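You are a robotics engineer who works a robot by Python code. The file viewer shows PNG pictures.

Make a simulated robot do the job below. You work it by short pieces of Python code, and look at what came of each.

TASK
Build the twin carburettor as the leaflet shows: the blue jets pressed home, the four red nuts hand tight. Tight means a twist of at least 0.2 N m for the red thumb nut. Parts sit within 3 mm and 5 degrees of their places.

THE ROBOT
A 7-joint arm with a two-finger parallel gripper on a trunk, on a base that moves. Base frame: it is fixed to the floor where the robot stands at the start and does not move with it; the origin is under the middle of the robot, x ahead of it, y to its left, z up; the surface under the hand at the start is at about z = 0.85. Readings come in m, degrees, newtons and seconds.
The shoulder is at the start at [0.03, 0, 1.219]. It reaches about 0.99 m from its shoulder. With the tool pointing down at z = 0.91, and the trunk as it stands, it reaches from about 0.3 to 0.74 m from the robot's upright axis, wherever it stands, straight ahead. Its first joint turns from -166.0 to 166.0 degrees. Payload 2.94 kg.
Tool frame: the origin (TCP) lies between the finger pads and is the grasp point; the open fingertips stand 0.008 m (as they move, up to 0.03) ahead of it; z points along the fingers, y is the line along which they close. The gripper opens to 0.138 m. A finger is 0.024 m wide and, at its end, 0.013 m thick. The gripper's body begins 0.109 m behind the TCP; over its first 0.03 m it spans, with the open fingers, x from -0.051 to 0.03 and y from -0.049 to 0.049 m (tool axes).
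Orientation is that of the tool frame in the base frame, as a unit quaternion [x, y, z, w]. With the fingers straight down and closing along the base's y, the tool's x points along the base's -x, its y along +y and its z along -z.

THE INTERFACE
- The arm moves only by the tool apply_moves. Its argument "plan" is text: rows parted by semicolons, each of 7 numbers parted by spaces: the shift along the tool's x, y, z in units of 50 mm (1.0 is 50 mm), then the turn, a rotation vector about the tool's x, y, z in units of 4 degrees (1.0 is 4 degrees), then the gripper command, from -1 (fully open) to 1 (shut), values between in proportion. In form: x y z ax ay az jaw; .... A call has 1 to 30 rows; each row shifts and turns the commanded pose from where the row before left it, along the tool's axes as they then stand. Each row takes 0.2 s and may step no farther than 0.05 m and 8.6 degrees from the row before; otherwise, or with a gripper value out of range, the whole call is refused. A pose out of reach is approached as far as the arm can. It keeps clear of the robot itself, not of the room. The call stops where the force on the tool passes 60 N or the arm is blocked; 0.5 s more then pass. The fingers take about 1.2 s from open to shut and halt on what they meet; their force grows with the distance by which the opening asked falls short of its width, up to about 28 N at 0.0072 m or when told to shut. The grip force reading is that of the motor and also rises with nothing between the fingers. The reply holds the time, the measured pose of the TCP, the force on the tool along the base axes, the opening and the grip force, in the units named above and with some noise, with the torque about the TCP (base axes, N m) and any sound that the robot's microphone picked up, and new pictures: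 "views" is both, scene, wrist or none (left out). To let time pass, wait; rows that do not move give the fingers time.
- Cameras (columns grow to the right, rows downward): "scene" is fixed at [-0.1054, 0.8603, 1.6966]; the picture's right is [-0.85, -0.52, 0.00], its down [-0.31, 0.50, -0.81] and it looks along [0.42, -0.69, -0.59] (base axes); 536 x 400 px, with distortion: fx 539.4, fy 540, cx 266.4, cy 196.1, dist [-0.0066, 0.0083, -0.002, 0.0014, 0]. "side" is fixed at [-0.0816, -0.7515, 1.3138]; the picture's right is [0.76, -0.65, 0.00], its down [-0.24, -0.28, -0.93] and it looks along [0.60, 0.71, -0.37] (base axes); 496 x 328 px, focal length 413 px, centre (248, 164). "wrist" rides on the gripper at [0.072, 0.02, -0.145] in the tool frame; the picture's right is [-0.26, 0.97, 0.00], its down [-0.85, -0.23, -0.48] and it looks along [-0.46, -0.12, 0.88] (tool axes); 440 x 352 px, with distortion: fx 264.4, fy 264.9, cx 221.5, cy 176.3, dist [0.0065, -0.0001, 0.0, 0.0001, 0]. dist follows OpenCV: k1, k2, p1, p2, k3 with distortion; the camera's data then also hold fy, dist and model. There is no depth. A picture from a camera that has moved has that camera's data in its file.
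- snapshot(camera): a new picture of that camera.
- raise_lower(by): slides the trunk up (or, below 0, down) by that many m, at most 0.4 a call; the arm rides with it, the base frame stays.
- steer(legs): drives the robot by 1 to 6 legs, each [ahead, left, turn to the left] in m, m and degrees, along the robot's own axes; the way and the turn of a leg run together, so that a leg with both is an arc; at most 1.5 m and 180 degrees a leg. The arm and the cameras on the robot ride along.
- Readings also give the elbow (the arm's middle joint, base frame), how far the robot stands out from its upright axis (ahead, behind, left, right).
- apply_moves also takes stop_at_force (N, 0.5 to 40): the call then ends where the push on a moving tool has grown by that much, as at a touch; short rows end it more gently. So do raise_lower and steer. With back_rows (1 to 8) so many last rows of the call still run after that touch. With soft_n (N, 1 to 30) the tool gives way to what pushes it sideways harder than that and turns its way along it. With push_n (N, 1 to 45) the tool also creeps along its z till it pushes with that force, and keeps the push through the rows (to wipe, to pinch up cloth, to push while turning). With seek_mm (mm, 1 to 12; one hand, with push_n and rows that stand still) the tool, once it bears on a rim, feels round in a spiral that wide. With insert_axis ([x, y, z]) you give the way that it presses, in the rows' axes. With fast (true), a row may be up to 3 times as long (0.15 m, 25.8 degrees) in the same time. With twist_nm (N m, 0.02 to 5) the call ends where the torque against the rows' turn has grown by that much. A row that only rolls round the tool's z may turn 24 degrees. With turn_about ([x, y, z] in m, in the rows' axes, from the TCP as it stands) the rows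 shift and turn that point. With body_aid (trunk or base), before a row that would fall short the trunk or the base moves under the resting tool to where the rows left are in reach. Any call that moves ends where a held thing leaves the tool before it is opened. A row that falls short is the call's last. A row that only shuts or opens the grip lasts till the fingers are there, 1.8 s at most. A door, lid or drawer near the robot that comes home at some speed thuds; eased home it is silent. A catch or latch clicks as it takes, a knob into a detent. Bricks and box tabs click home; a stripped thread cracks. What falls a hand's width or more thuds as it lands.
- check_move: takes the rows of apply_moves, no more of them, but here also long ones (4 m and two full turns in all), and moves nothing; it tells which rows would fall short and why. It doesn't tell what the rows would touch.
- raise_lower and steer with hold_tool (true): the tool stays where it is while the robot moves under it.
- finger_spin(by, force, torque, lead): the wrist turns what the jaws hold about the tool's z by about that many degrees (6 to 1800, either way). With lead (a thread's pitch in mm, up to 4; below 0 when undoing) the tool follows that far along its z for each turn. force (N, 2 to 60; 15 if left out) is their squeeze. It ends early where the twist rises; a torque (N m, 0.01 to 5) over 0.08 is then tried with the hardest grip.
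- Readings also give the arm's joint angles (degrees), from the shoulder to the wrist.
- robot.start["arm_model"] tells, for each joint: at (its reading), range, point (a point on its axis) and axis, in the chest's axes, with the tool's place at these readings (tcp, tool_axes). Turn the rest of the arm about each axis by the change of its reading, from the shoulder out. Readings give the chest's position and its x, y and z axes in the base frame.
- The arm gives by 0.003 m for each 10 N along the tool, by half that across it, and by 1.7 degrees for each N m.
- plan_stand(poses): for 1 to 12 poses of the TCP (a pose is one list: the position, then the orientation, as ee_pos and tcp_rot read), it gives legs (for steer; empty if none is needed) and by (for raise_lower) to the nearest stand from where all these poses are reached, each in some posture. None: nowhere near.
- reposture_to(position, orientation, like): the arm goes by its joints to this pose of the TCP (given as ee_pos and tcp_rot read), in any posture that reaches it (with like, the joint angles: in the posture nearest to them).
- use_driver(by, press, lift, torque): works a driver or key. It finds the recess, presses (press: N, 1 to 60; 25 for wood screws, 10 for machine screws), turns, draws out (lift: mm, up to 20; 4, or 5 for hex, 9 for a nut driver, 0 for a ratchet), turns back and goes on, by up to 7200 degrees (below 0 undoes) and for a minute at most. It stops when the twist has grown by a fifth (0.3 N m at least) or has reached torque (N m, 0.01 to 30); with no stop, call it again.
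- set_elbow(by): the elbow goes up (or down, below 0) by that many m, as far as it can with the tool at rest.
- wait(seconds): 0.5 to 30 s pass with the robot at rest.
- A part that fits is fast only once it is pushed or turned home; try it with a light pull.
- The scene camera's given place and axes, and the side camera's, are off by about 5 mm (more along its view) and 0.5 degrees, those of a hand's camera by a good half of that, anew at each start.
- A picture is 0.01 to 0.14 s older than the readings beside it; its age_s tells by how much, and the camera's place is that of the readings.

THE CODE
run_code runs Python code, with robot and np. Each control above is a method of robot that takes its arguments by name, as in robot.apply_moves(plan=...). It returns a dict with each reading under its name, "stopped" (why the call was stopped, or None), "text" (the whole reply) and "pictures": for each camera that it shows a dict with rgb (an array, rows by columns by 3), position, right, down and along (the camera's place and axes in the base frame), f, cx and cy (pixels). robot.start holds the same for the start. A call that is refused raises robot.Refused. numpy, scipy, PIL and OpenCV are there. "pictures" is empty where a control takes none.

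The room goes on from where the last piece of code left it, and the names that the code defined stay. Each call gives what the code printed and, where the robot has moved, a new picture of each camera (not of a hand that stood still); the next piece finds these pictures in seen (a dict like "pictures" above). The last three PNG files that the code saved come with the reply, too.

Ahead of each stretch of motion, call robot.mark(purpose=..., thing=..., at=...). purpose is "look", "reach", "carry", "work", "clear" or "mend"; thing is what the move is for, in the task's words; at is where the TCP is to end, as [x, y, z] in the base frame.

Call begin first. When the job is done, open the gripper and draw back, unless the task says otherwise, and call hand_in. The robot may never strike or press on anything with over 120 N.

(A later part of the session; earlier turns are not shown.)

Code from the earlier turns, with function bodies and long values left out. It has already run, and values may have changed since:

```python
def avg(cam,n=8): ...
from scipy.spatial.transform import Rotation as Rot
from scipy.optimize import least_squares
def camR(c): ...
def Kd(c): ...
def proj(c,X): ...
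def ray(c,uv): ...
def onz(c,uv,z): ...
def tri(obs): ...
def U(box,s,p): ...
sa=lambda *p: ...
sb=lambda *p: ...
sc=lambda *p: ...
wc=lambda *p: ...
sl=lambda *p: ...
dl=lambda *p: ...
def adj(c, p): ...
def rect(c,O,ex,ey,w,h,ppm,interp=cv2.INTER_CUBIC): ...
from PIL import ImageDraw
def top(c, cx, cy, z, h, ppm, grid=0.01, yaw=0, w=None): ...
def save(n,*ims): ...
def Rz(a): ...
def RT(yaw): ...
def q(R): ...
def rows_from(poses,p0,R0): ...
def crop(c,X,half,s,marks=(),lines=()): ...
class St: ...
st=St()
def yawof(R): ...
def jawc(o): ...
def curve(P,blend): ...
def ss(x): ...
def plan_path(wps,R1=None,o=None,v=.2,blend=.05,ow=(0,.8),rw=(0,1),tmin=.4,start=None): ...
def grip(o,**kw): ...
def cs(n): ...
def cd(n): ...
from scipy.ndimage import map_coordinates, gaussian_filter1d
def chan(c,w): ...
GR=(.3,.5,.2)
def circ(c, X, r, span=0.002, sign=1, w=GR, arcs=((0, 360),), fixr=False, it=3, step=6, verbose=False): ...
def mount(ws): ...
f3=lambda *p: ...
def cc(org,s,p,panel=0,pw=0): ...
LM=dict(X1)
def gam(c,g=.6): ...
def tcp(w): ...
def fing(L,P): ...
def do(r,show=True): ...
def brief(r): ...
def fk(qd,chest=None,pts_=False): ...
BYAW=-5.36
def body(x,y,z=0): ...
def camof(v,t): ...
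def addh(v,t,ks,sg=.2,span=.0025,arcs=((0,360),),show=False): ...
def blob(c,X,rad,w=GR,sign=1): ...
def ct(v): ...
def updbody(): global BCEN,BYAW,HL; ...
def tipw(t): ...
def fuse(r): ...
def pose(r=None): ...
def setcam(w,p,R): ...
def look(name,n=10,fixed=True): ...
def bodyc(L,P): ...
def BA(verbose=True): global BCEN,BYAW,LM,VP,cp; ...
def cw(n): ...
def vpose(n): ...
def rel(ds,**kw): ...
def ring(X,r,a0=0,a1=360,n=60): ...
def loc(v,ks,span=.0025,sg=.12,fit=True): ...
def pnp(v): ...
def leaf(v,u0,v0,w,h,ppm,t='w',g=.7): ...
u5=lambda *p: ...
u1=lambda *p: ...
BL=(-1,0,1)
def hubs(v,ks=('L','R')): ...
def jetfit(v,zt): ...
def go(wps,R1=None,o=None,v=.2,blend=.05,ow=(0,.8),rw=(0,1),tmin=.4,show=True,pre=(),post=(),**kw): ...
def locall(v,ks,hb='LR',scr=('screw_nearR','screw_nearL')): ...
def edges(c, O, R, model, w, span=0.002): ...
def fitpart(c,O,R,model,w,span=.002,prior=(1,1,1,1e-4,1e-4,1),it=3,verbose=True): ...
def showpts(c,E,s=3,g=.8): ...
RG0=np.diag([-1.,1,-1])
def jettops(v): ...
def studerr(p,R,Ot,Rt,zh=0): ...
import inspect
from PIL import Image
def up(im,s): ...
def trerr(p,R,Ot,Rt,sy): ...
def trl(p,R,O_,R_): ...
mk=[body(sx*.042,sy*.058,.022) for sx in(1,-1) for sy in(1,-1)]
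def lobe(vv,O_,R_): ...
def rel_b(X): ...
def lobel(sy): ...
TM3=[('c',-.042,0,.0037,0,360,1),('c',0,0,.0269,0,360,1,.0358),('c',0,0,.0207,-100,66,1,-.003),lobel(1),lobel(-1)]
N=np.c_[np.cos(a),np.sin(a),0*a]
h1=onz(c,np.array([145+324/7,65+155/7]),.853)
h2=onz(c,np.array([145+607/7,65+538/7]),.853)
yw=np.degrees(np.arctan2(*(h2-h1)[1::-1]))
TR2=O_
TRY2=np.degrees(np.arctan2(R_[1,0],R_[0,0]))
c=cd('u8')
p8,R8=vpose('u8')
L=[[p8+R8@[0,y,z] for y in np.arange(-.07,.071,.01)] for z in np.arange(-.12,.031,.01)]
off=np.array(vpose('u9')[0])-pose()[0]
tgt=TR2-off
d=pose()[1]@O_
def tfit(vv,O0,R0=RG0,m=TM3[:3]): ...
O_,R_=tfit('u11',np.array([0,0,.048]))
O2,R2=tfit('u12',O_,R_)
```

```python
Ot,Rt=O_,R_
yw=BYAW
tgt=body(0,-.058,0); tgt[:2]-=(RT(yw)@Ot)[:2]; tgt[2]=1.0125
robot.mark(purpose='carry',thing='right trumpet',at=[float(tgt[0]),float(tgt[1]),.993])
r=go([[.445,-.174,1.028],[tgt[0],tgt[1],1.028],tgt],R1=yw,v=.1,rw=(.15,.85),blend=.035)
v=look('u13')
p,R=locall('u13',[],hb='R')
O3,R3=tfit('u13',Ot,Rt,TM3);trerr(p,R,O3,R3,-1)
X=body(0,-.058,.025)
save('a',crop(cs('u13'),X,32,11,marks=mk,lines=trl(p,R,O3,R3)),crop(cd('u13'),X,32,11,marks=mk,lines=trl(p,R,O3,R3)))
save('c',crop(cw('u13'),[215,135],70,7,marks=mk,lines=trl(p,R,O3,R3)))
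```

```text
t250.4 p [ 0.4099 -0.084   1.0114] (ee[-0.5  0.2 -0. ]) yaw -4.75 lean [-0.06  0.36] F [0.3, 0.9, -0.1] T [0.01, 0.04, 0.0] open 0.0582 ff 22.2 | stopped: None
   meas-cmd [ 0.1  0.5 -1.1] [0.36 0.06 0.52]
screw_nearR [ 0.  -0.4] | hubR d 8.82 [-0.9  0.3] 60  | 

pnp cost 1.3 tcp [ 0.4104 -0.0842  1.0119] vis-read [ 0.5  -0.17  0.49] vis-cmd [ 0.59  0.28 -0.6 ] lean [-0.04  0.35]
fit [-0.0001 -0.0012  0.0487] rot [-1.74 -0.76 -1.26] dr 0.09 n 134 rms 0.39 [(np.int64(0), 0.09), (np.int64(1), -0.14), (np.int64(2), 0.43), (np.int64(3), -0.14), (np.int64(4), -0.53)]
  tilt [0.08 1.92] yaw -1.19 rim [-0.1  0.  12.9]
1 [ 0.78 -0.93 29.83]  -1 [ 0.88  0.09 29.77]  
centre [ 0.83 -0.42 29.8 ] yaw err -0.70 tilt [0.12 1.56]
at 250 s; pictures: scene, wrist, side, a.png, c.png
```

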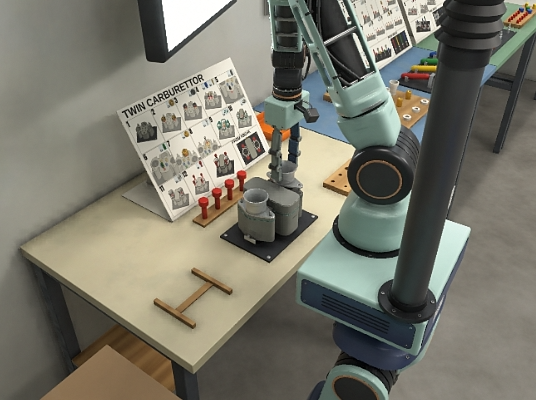

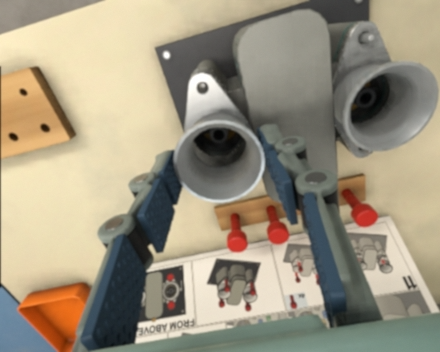

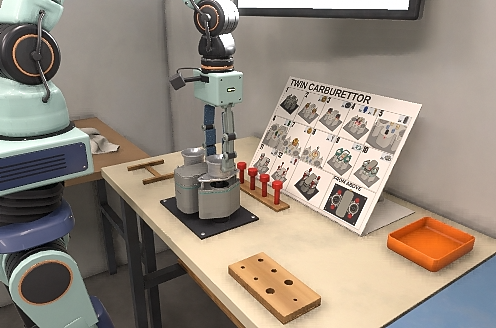

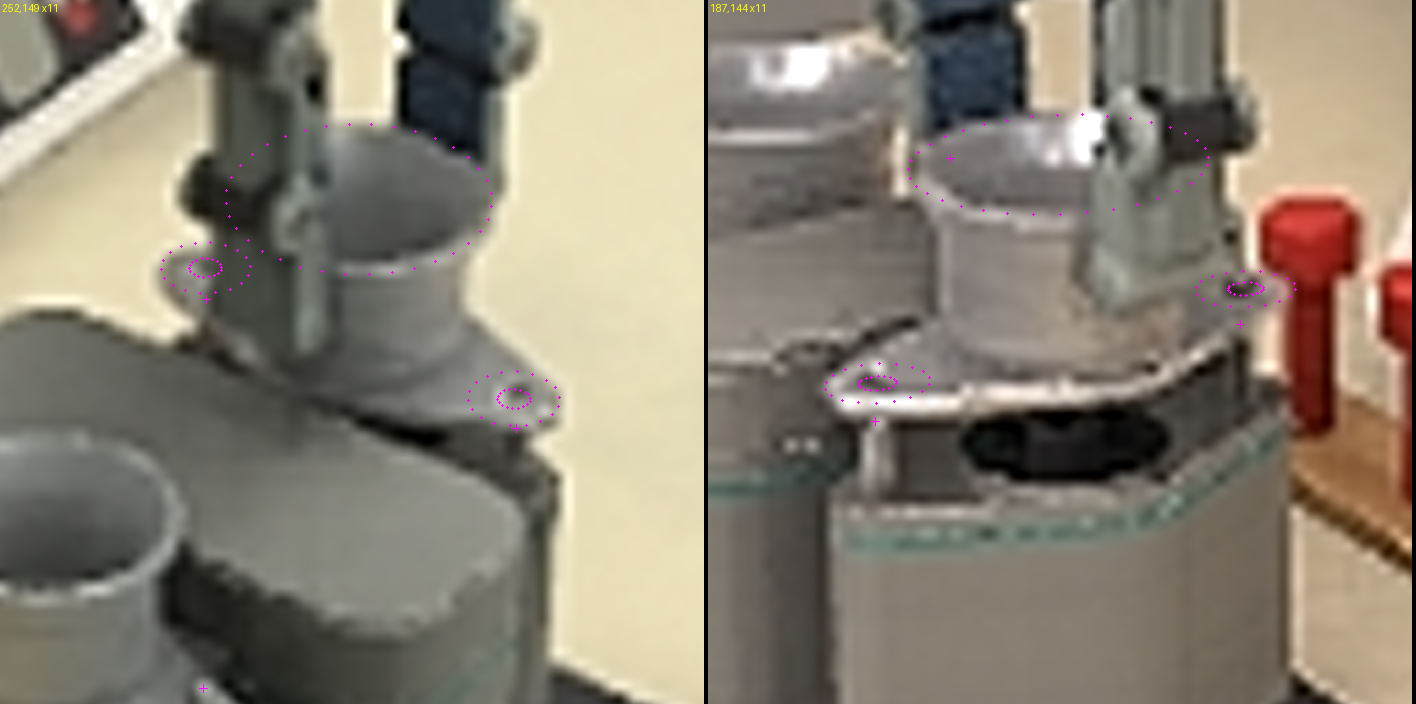

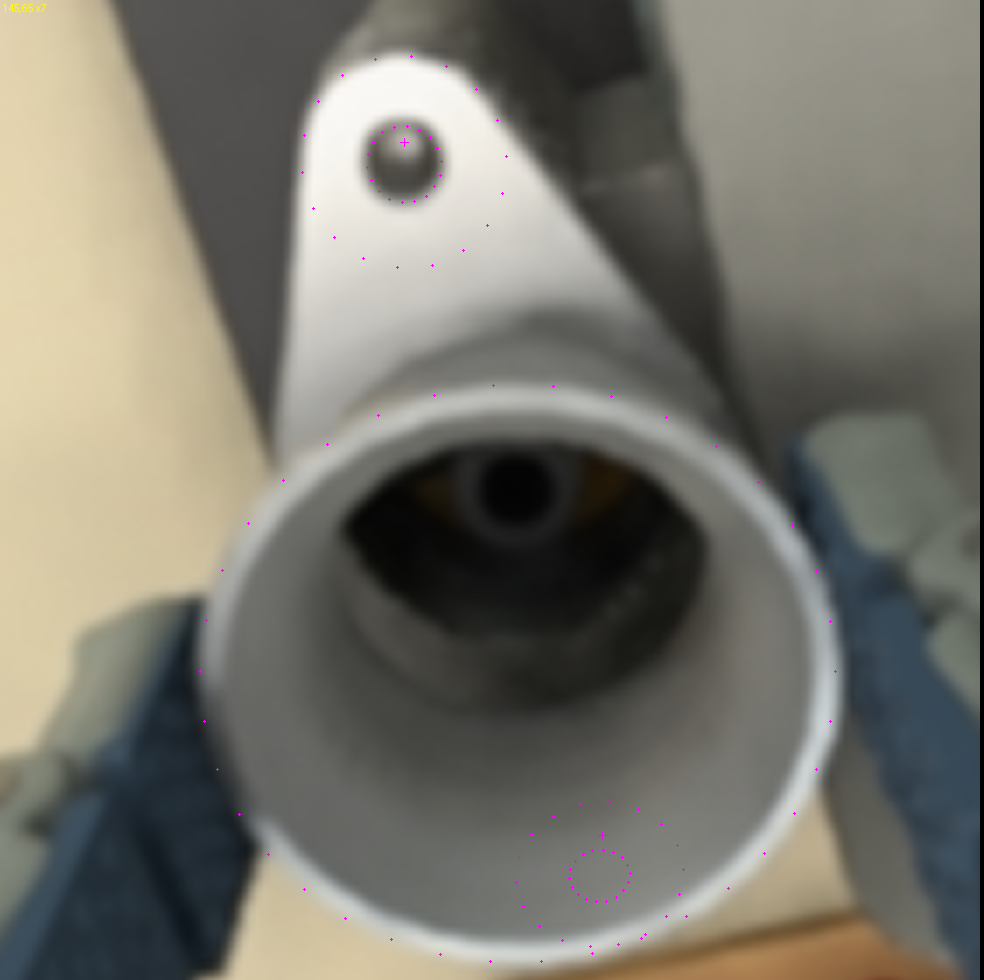

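```python
e=trerr(p,R,Ot,Rt,-1)
yw=yawof(st.cR)-.3
r=rel([[-e[0],-e[1]*.5,-.003],[-e[0],-e[1]*.5,-.023]],R1=yw,rw=(0,.2),v=.02,tmin=1.6,blend=.002,stop_at_force=6)
v=look('u14')
p,R=locall('u14',[],hb='R')
O3,R3=tfit('u14',Ot,Rt,TM3);trerr(p,R,O3,R3,-1)
save('a',crop(cs('u14'),X,32,11,marks=mk,lines=trl(p,R,O3,R3)),crop(cd('u14'),X,32,11,marks=mk,lines=trl(p,R,O3,R3)))
save('c',crop(cw('u14'),[215,135],70,7,marks=mk,lines=trl(p,R,O3,R3)))
```

```text
1 [ 0.59  0.98 29.28]  -1 [ 0.53  0.18 30.36]  
centre [ 0.56  0.58 29.82] yaw err 0.55 tilt [ 0.72 -0.23]
t252.9 p [ 0.4105 -0.085   0.993 ] (ee[-0.5  0.5 -0. ]) yaw -5.23 lean [0.02 0.34] F [-0.1, 0.2, -0.1] T [0.01, -0.01, -0.04] open 0.0582 ff 21.6 | stopped: stopped in row 10: the force on the tool changed by as much as was asked; the commanded pose now lies on the row's line, as far along as the tool got
   > stopped in row 10: the force on the tool changed by as much as was asked; the commanded pose now lies on the row's line, as far along as the tool got
   meas-cmd [ 1.2 -0.3  0. ] [ 0.34 -0.02  0.34]
screw_nearR [0.8 0.4] | hubR d 8.70 [0.2 0.6] 60  | 

pnp cost 0.7 tcp [ 0.4102 -0.0855  0.9932] vis-read [-0.31 -0.46  0.23] vis-cmd [ 0.89 -0.75  0.23] lean [-0.02  0.31]
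fit [-0.0003 -0.0003  0.05  ] rot [0.16 0.05 0.23] dr 0.33 n 134 rms 0.28 [(np.int64(0), 0.05), (np.int64(1), -0.02), (np.int64(2), -0.06), (np.int64(3), -0.43), (np.int64(4), -0.14)]
  tilt [-0.71  0.02] yaw 0.28 rim [-0.7 -0.3 14.2]
1 [ 0.83 -0.67  9.3 ]  -1 [ 0.8  -1.1  10.41]  
centre [ 0.81 -0.88  9.85] yaw err 0.29 tilt [ 0.73 -0.36]
at 253 s; pictures: scene, wrist, side, a.png, c.png
```

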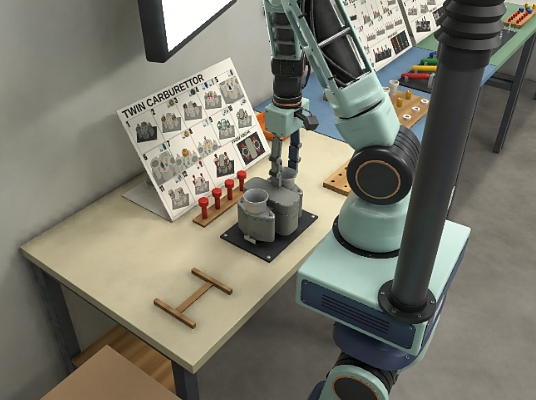

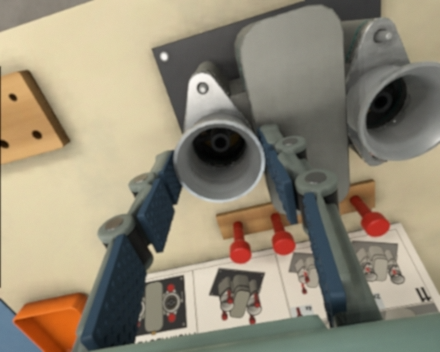

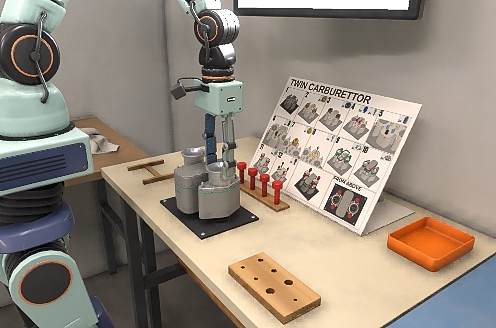

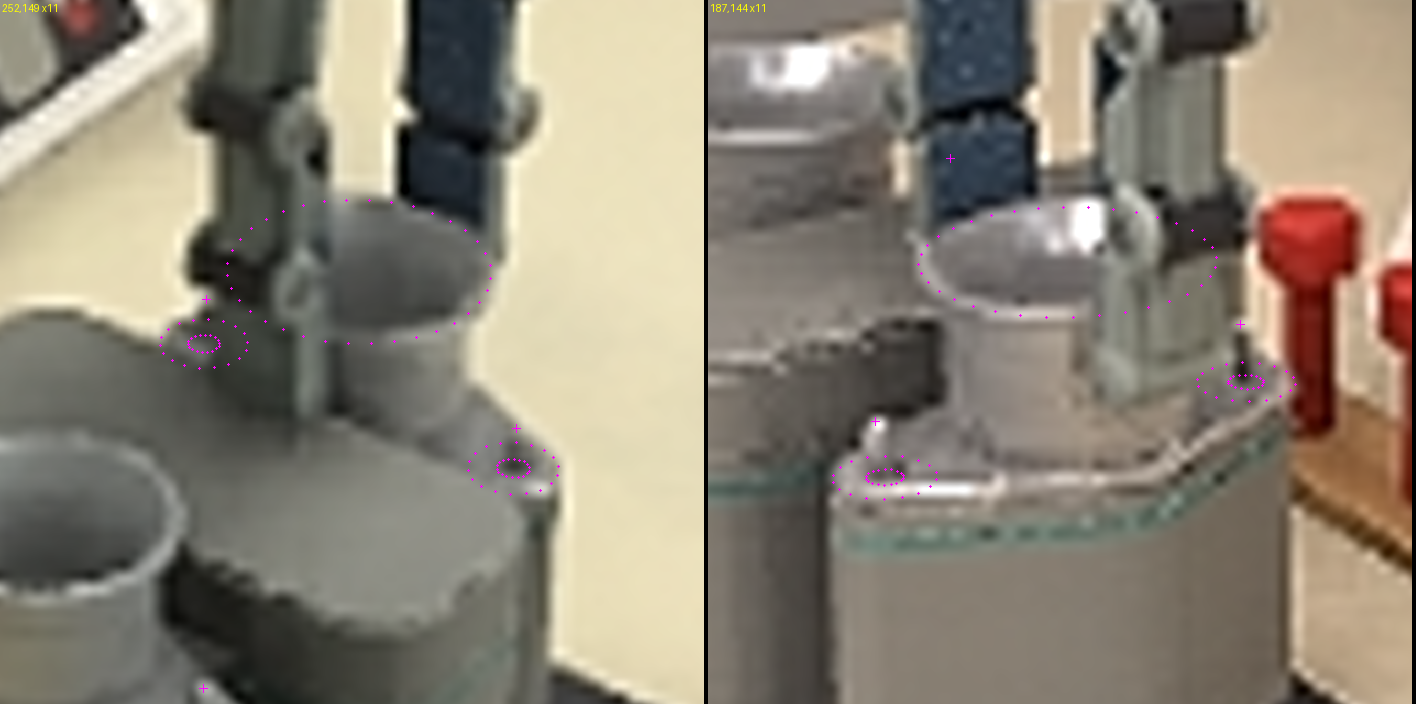

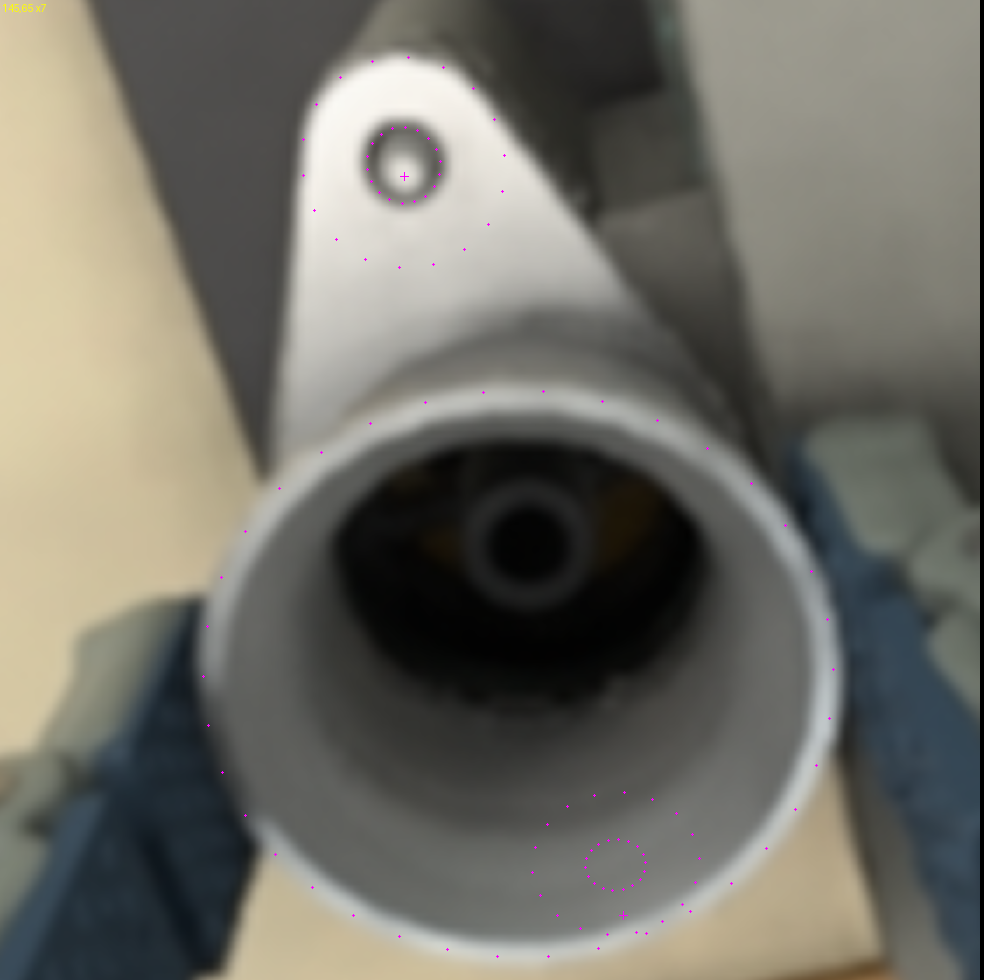

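```python
RD=np.array([1,-.5,-.5])
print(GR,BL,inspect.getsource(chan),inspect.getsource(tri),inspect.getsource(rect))
def zl(X,zs,r): 
    return [np.array([X[0],X[1],z])+r*N for z in zs]
n4=LM['nut4']
cD=cd('u9');ex=np.cross([0,0,1],n4-cD['position']);ex/=-np.linalg.norm(ex)
im=rect(cD,np.array([n4[0],n4[1],.93])-ex*.03,ex,np.array([0,0,-1.]),.06,.09,9000)
im=Image.fromarray(im);d=ImageDraw.Draw(im)
for z in np.arange(.845,.93,.005): d.text((1,(.93-z)*9000-5),'%d'%round(z*1000),fill=(0,0,255));d.line([30,(.93-z)*9000,540,(.93-z)*9000],fill=(0,0,255)) if round(z*1000)%10==0 else 0
save('a',np.array(im),crop(cw('u12'),LM['nut4']-[0,0,.02],45,9))
save('b',crop(cw('u4'),[228,275],60,8),crop(cw('u10'),[290,290],60,8))
```

```text
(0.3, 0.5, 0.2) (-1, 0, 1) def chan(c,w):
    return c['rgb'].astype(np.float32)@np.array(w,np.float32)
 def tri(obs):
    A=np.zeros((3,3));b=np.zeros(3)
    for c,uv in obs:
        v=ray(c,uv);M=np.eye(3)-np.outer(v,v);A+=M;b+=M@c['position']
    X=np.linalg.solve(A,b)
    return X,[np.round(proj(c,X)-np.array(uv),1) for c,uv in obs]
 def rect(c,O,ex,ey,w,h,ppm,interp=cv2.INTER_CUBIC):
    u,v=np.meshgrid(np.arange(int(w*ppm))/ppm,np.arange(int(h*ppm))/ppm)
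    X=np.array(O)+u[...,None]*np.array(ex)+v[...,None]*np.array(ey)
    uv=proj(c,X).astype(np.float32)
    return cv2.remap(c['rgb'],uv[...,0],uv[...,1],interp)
at 253 s; pictures: a.png, b.png
```

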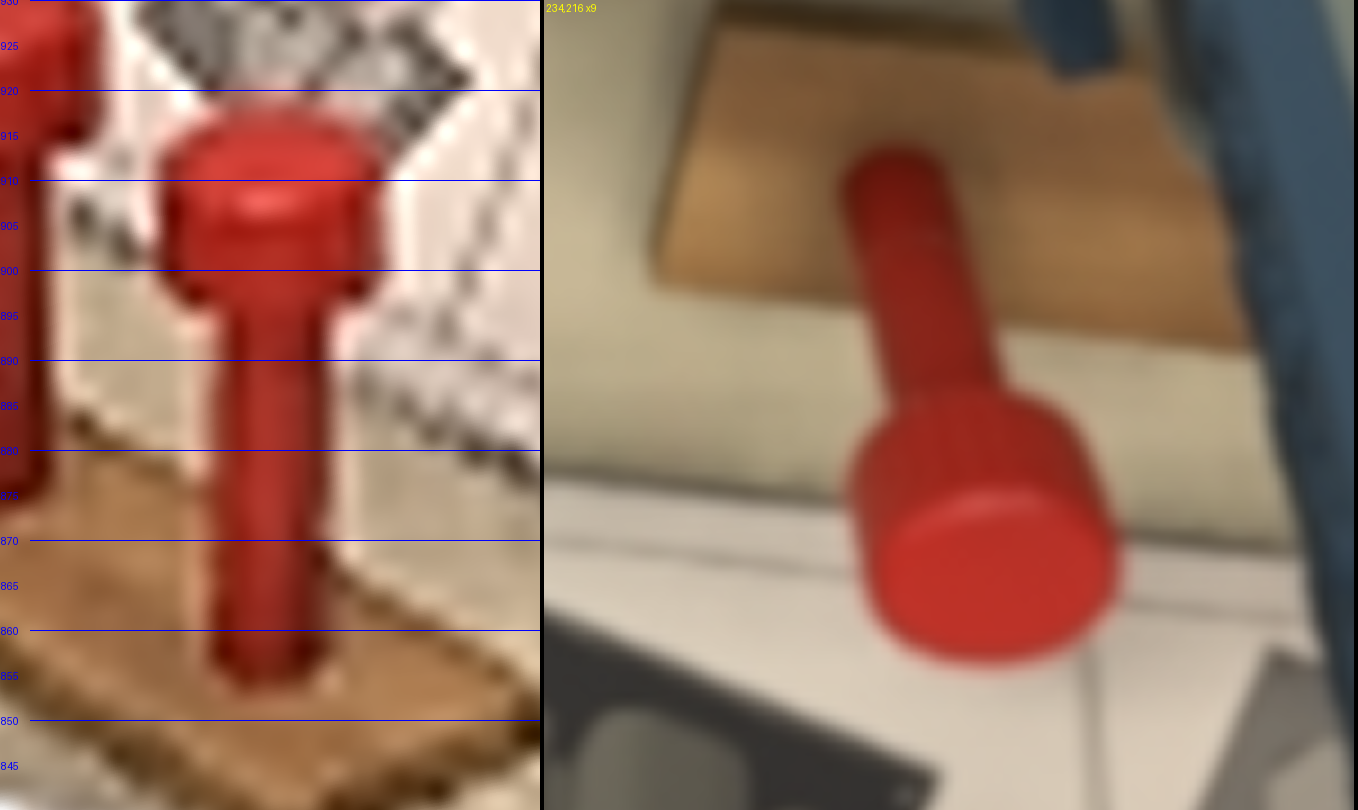

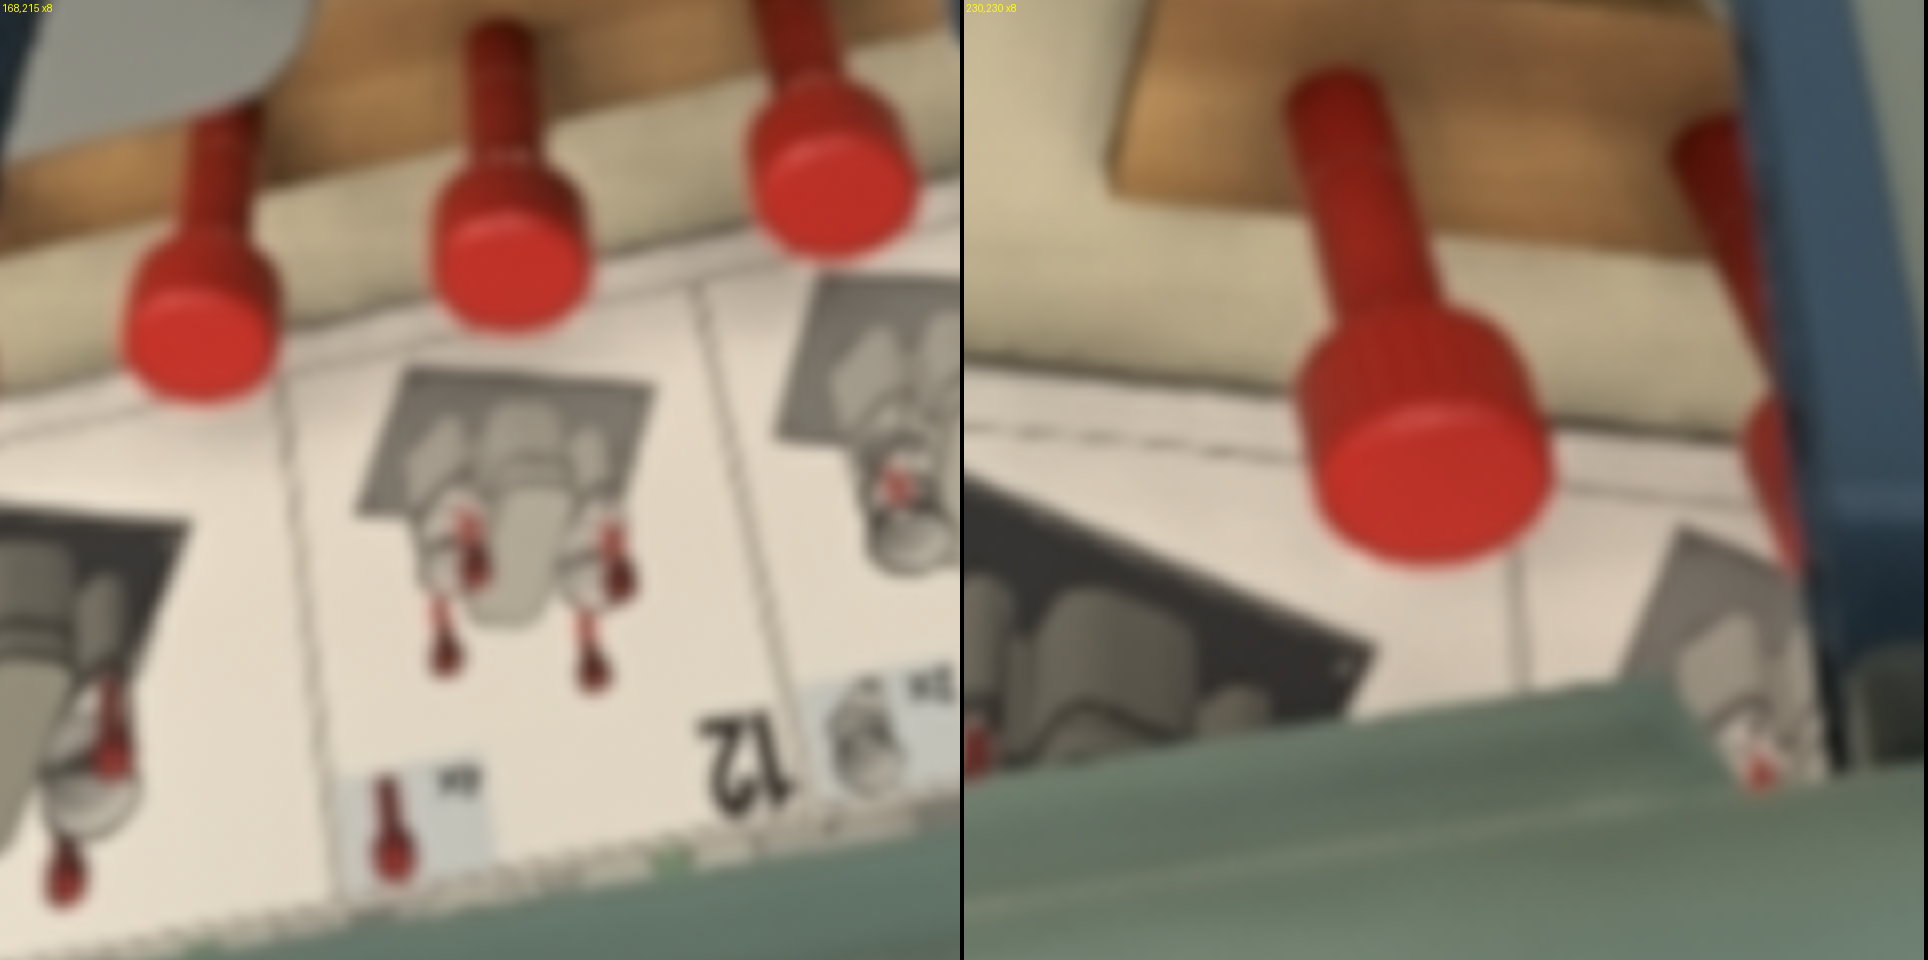

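```python
from scipy.spatial import ConvexHull
NP=dict(rh=.012,hh=.014,rs=.006,L=.056,ch=.001)
a72=np.radians(np.arange(0,360,5));N72=np.c_[np.cos(a72),np.sin(a72),0*a72]
def basis(ax):
    ax=ax/np.linalg.norm(ax);e=np.cross([0,1,0],ax);e/=np.linalg.norm(e);return np.c_[e,np.cross(ax,e),ax]
def nutpts(T,ax,P=None):
    P=P or NP;B=basis(ax)
    H=np.vstack([N72*r+[0,0,z] for r,z in((P['rh']-P['ch'],0),(P['rh'],-P['ch']),(P['rh'],-P['hh']+P['ch']),(P['rh']-P['ch'],-P['hh']))])
    S=np.vstack([N72*P['rs']+[0,0,z] for z in(-P['hh'],-P['L'])])
    return T+H@B.T,T+S@B.T
def sil(c,T,ax,P=None,step=1.5):
    hs=[proj(c,x) for x in nutpts(T,ax,P)];Hs=[ConvexHull(h) for h in hs];out=[]
    for j in(0,1):
        Vv=hs[j][Hs[j].vertices];Vv=np.vstack([Vv,Vv[:1]]);s=np.r_[0,np.cumsum(np.linalg.norm(np.diff(Vv,axis=0),axis=1))]
        t=np.arange(0,s[-1],step);U=np.c_[np.interp(t,s,Vv[:,0]),np.interp(t,s,Vv[:,1])]
        eq=Hs[j].equations;n=eq[(U@eq[:,:2].T+eq[:,2]).argmax(1),:2]
        eo=Hs[1-j].equations;keep=(U@eo[:,:2].T+eo[:,2]).max(1)>1.5
        out.append((U[keep],n[keep]))
    return out
def nutedges(c,T,ax,P=None,span=3,mask=None):
    I=chan(c,(1,-1,0));out=[];ts=np.linspace(-span,span,41)
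    for j,(U,n) in enumerate(sil(c,T,ax,P)):
        if not len(U): out.append(np.zeros((0,2)));continue
        uv=U[:,None]+n[:,None]*ts[None,:,None]
        ok=((uv[...,0]>1)&(uv[...,0]<I.shape[1]-2)&(uv[...,1]>1)&(uv[...,1]<I.shape[0]-2)).all(1)
        pr=map_coordinates(I,[uv[...,1],uv[...,0]],order=3,mode='nearest');g=-gaussian_filter1d(pr,2.5,axis=1,order=1,mode='nearest')
        i=g.argmax(1);ok&=(i>2)&(i<38)&(pr[:,:20].max(1)>55)&(pr[:,:20].max(1)-pr[:,20:].min(1)>25)
        E=uv[np.arange(len(U)),i]
        o=E+n*2.5;BR=map_coordinates(chan(c,(-1,0,1)),[o[:,1],o[:,0]],order=1,mode='nearest');ok&=BR<12
        if mask is not None: ok&=mask(E)
        out.append(E[ok])
    return out
def nutres(c,T,ax,E,P=None):
    r=[]
    for X_,e in zip(nutpts(T,ax,P),E):
        eq=ConvexHull(proj(c,X_)).equations
        r.append((e@eq[:,:2].T+eq[:,2]).max(1) if len(e) else np.zeros(0))
    return np.concatenate(r)
Z=np.array([0,0,1.])
views={'nut1':['u3','u4','u6','u13','u14'],'nut2':['u3','u4','u6','u9'],'nut3':['u3','u4','u13','u14'],'nut4':['u10','u11','u12','u13','u14']}
x=np.r_[np.concatenate([LM[k][:2] for k in views]),.912,.012,.014,.006,.056,0]
def unp(x): return {k:np.r_[x[2*i:2*i+2],x[8]] for i,k in enumerate(views)},dict(rh=x[9],hh=x[10],rs=x[11],L=x[12],ch=.001)
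for it in range(3):
    Ts,P=unp(x);D=[]
    for k in views:
        for c in [cw(vv) for vv in views[k]]+[cd('u7'),cs('u7')]: D.append((k,c,nutedges(c,Ts[k],Z,P)))
    def f(x):
        Ts,P=unp(x);return np.r_[np.concatenate([nutres(c,Ts[k],Z,E,P)-x[13]*1000 for k,c,E in D])/.3,x[13]/.0001]
    s=least_squares(f,x,loss='soft_l1',x_scale=.001,diff_step=None);x=s.x
    print(np.round(x*1000,1),np.std(s.fun)*.3)
Ts,P=unp(x)
for k,c,E in D: r_=nutres(c,Ts[k],Z,E,P);print(k,len(r_),np.round(np.std(r_),2),end=' | ')
```

```text
[ 571.    33.8  566.3  -16.   561.6  -65.9  556.8 -115.9  913.5   11.8   14.3    5.9   55.3   -0.1] 0.4564206965475229
[ 570.9   33.8  566.3  -16.   561.6  -65.9  556.8 -115.9  913.5   11.9   14.3    5.9   55.1   -0.2] 0.4850854092532726
[ 570.9   33.8  566.3  -16.   561.6  -65.9  556.8 -115.9  913.5   11.9   14.3    5.9   55.1   -0.2] 0.48537250327435844
nut1 62 0.24 | nut1 63 0.3 | nut1 67 0.32 | nut1 71 0.3 | nut1 78 0.29 | nut1 31 0.39 | nut1 33 0.21 | nut2 62 0.34 | nut2 63 0.35 | nut2 66 0.22 | nut2 67 0.31 | nut2 34 0.37 | nut2 32 0.42 | nut3 61 0.4 | nut3 63 0.61 | nut3 63 0.27 | nut3 70 0.35 | nut3 36 0.24 | nut3 32 0.4 | nut4 104 1.07 | nut4 113 0.72 | nut4 96 0.38 | nut4 62 0.41 | nut4 68 0.34 | nut4 38 0.47 | nut4 28 0.44 |
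at 253 s; pictures: none, as the robot has not moved
```

```python
NUT={k:np.r_[Ts[k][:2],.9125] for k in Ts};NP=dict(rh=.012,hh=.0142,rs=.006,L=.0555,ch=.001)
am=robot.start['arm_model']
print(am if len(str(am))<2500 else str(am)[:2500])
def chk(seq):
    p0,R0=st.cP,st.cR;poses=[(np.array(p),RT(y),jawc(.036)) for p,y in seq]
    print(robot.check_move(plan=rows_from(poses,p0,R0))['text'])
S={'FR':body(.042,-.058,.022),'NR':body(-.042,-.058,.022),'FL':body(.042,.058,.022),'NL':body(-.042,.058,.022)}
chk([(st.cP+[0,0,.045],-5),(NUT['nut4']+[0,0,.06],85),(NUT['nut4']+[0,0,.016],85),(NUT['nut4']+[0,0,.06],85),(S['FR']+[0,0,.09],85),(S['FR']+[0,0,.06],85),(S['FR']+[0,0,.06],0),(S['FR']+[0,0,.06],-90)])
print(st.log[-1]['text'])
```

```text
{'at': [-20.29, -19.1, -56.52, 115.3, -16.33, 76.07, -30.7], 'range': [[-164.0, 164.0], [-84.0, 118.0], [-147.0, 147.0], [2.0, 147.0], [-164.0, 164.0], [-115.0, 115.0], [-172.0, 172.0]], 'point': [[0.03, 0.0, -0.14], [0.03, 0.0, 0.0], [-0.0031, -0.0123, 0.1021], [-0.0539, -0.0614, 0.3464], [0.0415, -0.1292, 0.3513], [0.2402, -0.2471, 0.294], [0.2402, -0.2471, 0.224]], 'axis': [[0.0, 0.0, -1.0], [-0.3467, 0.938, 0.0], [-0.3069, -0.1134, 0.945], [0.548, 0.7907, 0.2729], [0.8346, -0.4954, -0.2407], [0.5104, 0.8599, 0.0001], [0.0001, 0.0, -1.0]], 'slides': [False, False, False, False, False, False, False], 'tcp': [0.2402, -0.2471, 0.022], 'tool_axes': [[-1.0, -0.0001, -0.0001], [-0.0001, 1.0, 0.0], [0.0001, 0.0, -1.0]]}
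every row is in reach
time_s: 252.9
ee_pos: [0.41, -0.0845, 0.993]
tcp_rot: [0.046, 0.999, 0.003, -0.001]
force: [-0.1, 0.2, -0.1]
torque: [0.01, -0.01, -0.04]
opening: 0.0582
finger_force: 21.6
joint angles: [-9.5, 28.8, -50.4, 129.2, 37.5, 38.0, -63.1]
elbow: [0.3063, 0.1231, 1.5238]
joints allow a turn about the tool's z of: [260.0, -200.0]
trunk travel left (down, up): [-0.441, 0.012]
robot x, y, heading: [0.0836, 0.1182, 0.1]
stands out: [0.383, 0.283, 0.283, 0.283]
chest position: [0.0796, 0.1198, 1.222]
chest axes: [[1.0, -0.0017, 0.0], [0.0017, 1.0, 0.0], [0.0, 0.0, 1.0]]
stopped in row 10: the force on the tool changed by as much as was asked; the commanded pose now lies on the row's line, as far along as the tool got
at 253 s; pictures: scene, wrist, side
```

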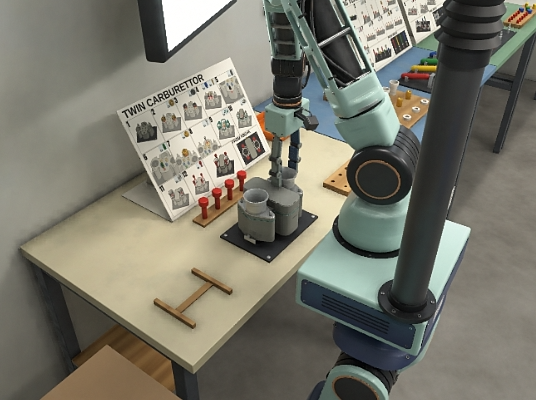

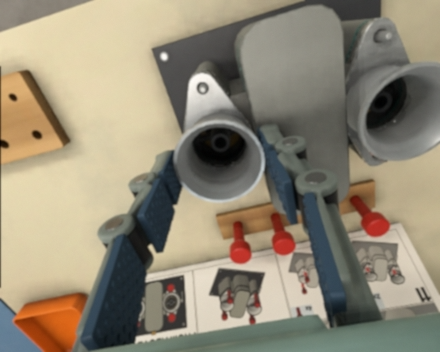

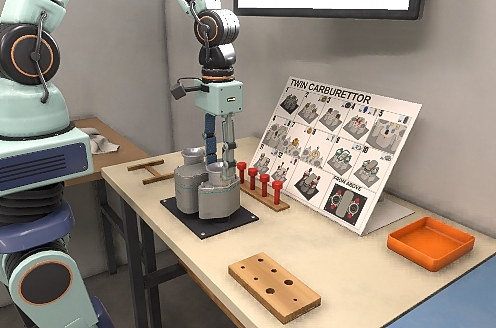

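```python
robot.mark(purpose='clear',thing='right trumpet',at=[float(st.cP[0]),float(st.cP[1]),1.03])
grip(.068)
n=NUT['nut4']
robot.mark(purpose='reach',thing='red thumb nut',at=[float(n[0]),float(n[1]),.929])
r=go([[st.cP[0],st.cP[1],1.035],[.50,-.105,1.025],[n[0],n[1],.985],[n[0],n[1],.948]],R1=55,o=.038,v=.2,rw=(.15,.9),ow=(.25,.8),blend=.03)
v=look('w1')
def nutfit(cams,T,ax=Z,free='xy',span=3,it=3,P=None,sig=None,show=True):
    T0=np.array(T,float);B=basis(ax);x=np.zeros(6)
    pr=np.array([1 if 'x' in free else 1e-5,1 if 'y' in free else 1e-5,1 if 'z' in free else 1e-5,1 if 'a' in free else 1e-5,1 if 'b' in free else 1e-5,.15])
    if sig is not None: pr=np.array(sig)
    g=lambda x:(T0+x[:3],B@np.array([x[3],x[4],1.])/np.linalg.norm([x[3],x[4],1.]))
    for k in range(it):
        D=[(c,nutedges(c,*g(x),P,span=span if k==0 else min(span,2.5))) for c in cams]
        f=lambda x:np.r_[np.concatenate([nutres(c,*g(x),E,P)-x[5] for c,E in D])/.3,x/pr]
        s=least_squares(f,x,loss='soft_l1',x_scale=[.001,.001,.001,.02,.02,.3]);x=s.x
    T,ax=g(x)
    if show: print('nut top',np.round(T*1000,1),'axis',np.round(np.degrees(ax[:2]),1),'dil %.2f'%x[5],'rms %.2f'%(np.std(s.fun[:-6])*.3),[[len(e) for e in E] for c,E in D])
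    return T,ax
def nutpic(c,T,ax,half=45,s=8,marks=()):
    im=Image.fromarray(crop(c,T-ax*.025,half,s,marks=marks));d=ImageDraw.Draw(im);u=proj(c,T-ax*.025);o=np.round(u)-half
    for U,n_ in sil(c,T,ax,step=2):
        for a,b in (U-o+.5)*s-.5: d.ellipse([a-1,b-1,a+1,b+1],fill=(0,255,255))
    return np.array(im)
T,ax=nutfit([cw('w1')],n,free='xy')
T2,ax2=nutfit([cw('w1')],n,free='xyz')
p,R=pose();print('in tool',np.round(R.T@(T-p)*1000,1))
save('a',nutpic(cw('w1'),T,ax),up(v['w']['rgb'],2))
```

```text
t253.4 p [ 0.4092 -0.0858  0.9941] (ee[-0.4  0.3  0.5]) yaw -5.21 lean [-0.04  0.33] F [-0.8, 0.7, 0.0] T [-0.02, 0.0, 0.0] open 0.0682 ff 0.2 | stopped: None
   > mean force: [0.43, 0.13, -0.03]
t257.7 p [ 0.5584 -0.1165  0.9477] (ee[-0.7 -0.2  0. ]) yaw 55.50 lean [ 0.05 -0.04] F [0.4, 0.0, 0.9] T [0.03, -0.01, 0.0] open 0.0381 ff 0.0 | stopped: None
   meas-cmd [ 1.6 -0.6 -0.3] [-0.04 -0.05  0.5 ]
nut top [ 557.9 -115.5  912.5] axis [ 0. -0.] dil -0.06 rms 0.40 [[63, 16]]
nut top [ 558.  -115.4  912.1] axis [ 0. -0.] dil -0.02 rms 0.40 [[63, 17]]
in tool [-0.5  1.1 35.2]
at 258 s; pictures: scene, wrist, side, a.png
```

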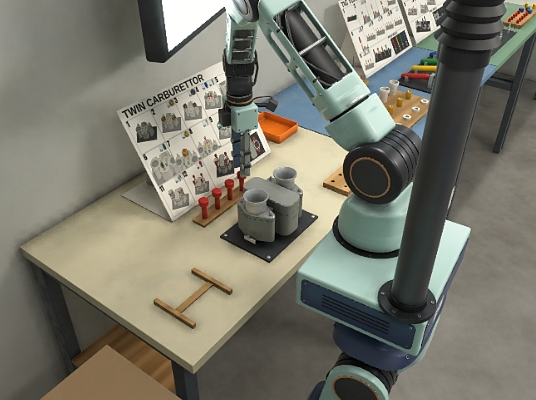

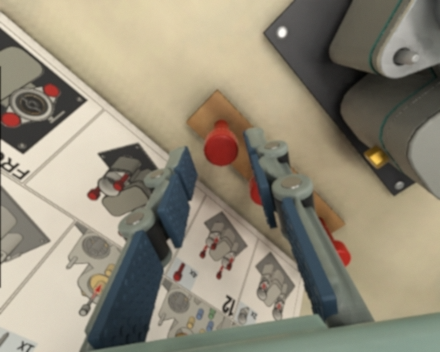

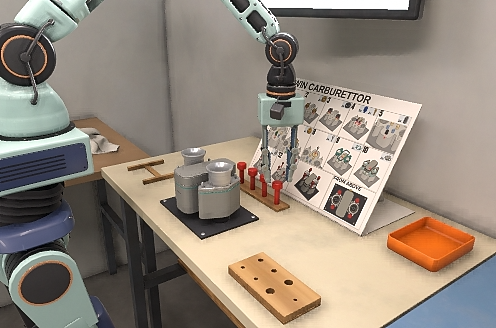

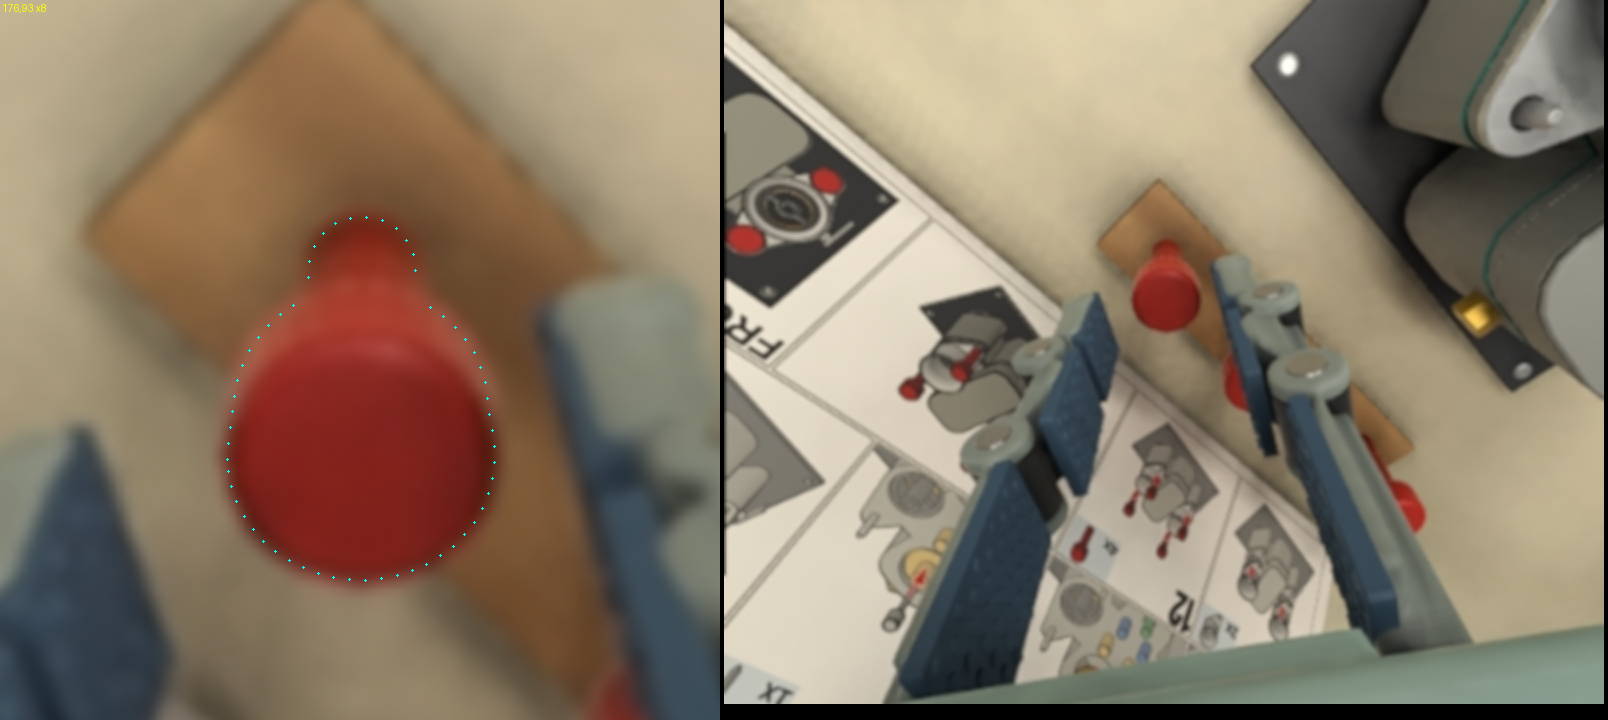

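```python
d=T-p
r=rel([[d[0],d[1],-.0202]],v=.05,tmin=.8,stop_at_force=8)
grip(.016)
v=look('w2')
Tt,at=nutfit([ct('w2')],[0,0,.015],-Z,free='xyzab',sig=[1,1,1,.02,.02,.15])
save('a',nutpic(ct('w2'),Tt,at),crop(cd('w2'),T,40,9))
```

```text
t259.0 p [ 0.557  -0.1135  0.9282] (ee[-0.1 -0.3 -0.6]) yaw 55.52 lean [ 0.02 -0.03] F [-0.2, 0.2, -0.2] T [0.0, 0.02, 0.01] open 0.0381 ff 0.1 | stopped: None
   meas-cmd [0.7 1.4 0.4] [-0.03 -0.02  0.52]
t260.2 p [ 0.557  -0.1135  0.9282] (ee[-0.1 -0.3 -0.6]) yaw 55.52 lean [ 0.01 -0.02] F [-0.3, 0.2, 0.2] T [0.01, 0.0, -0.03] open 0.0245 ff 27.8 | stopped: None
   > mean force: [0.02, 0.09, 0.15]
nut top [ 1.6  0.3 14. ] axis [0.2 0.9] dil 0.15 rms 0.26 [[46, 20]]
at 260 s; pictures: scene, wrist, side, a.png
```

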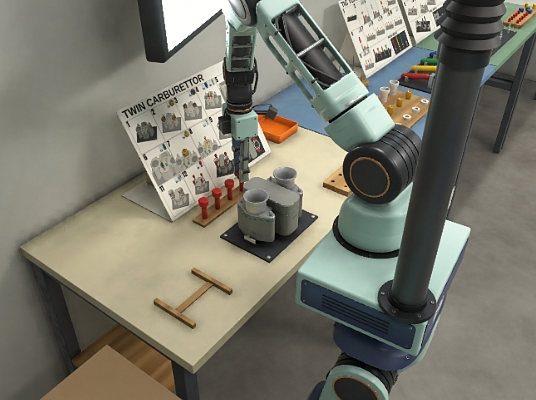

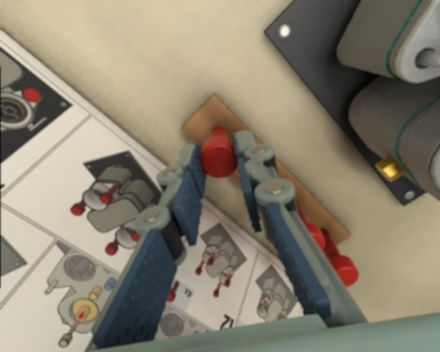

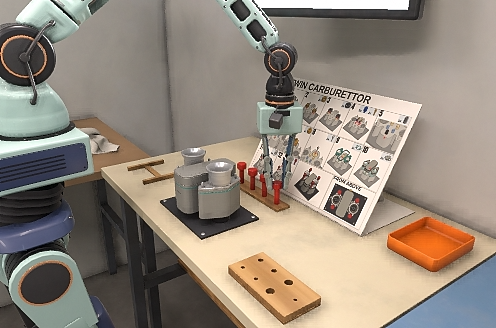

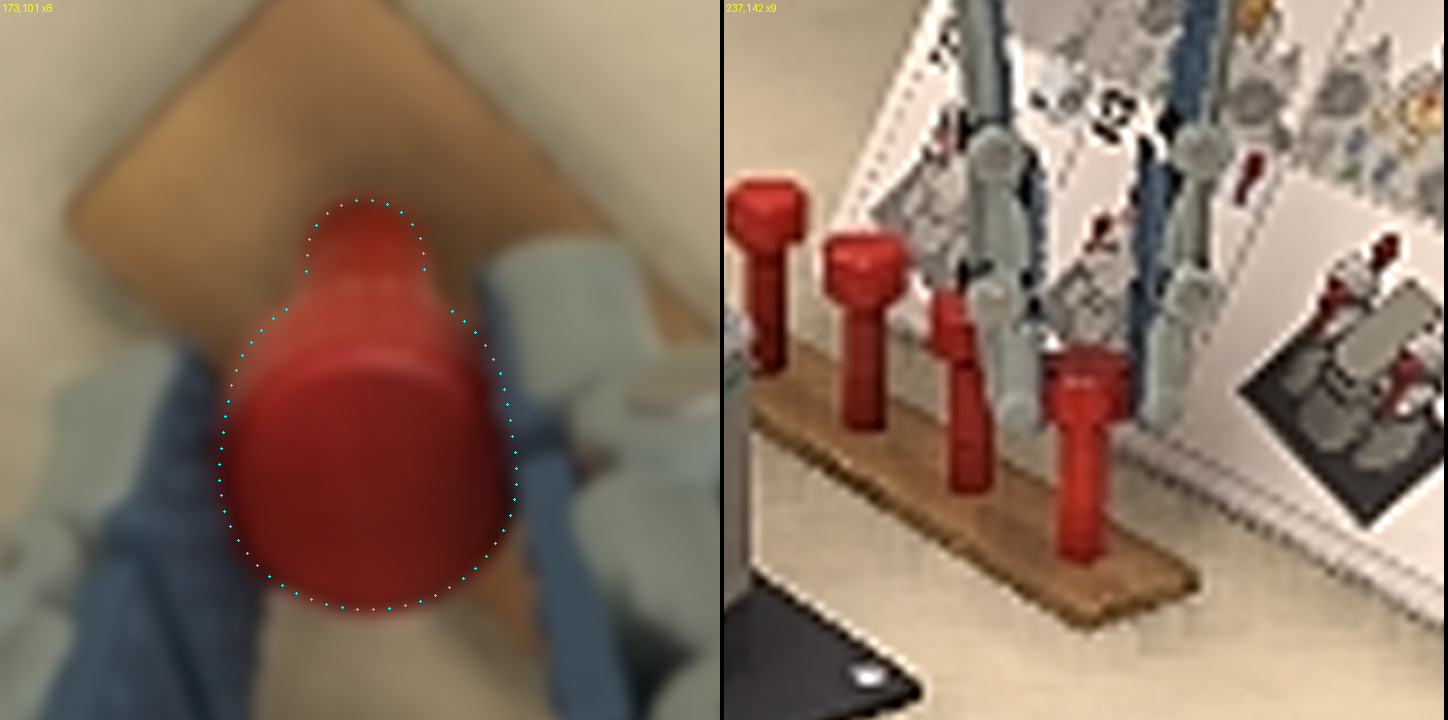

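```python
Rh=st.cR
tgt=S['FR']-Rh@np.array([Tt[0],Tt[1],0]);tgt[2]=1.032
robot.mark(purpose='carry',thing='red thumb nut',at=[float(tgt[0]),float(tgt[1]),1.02])
r=go([[st.cP[0],st.cP[1],.985],[.51,-.104,1.05],[tgt[0],tgt[1],1.05],tgt],v=.12,blend=.02)
v=look('w3')
Tt,at=nutfit([ct('w3')],Tt,at,sig=[1,1,.001,.05,.05,.15])
save('a',nutpic(ct('w3'),Tt,at),crop(cw('w3'),S['FR'],45,8,marks=list(S.values())))
p,R=pose()
save('b',nutpic(cd('w3'),p+R@Tt,R@at,30,12,marks=list(S.values())),nutpic(cs('w3'),p+R@Tt,R@at,30,12,marks=list(S.values())))
save('c',up(v['w']['rgb'],2))
```

```text
t263.3 p [ 0.4533 -0.087   1.0319] (ee[-0.1  0.2 -0.2]) yaw 55.53 lean [ 0.01 -0.06] F [-0.6, 0.2, 0.2] T [0.02, 0.03, -0.02] open 0.0245 ff 27.5 | stopped: None
   meas-cmd [ 0.8  0.4 -0.1] [-0.07 -0.01  0.53]
nut top [ 1.3  0.6 13.6] axis [-0.7  1.2] dil 0.11 rms 0.50 [[41, 12]]
at 263 s; pictures: scene, wrist, side, a.png, b.png, c.png
```

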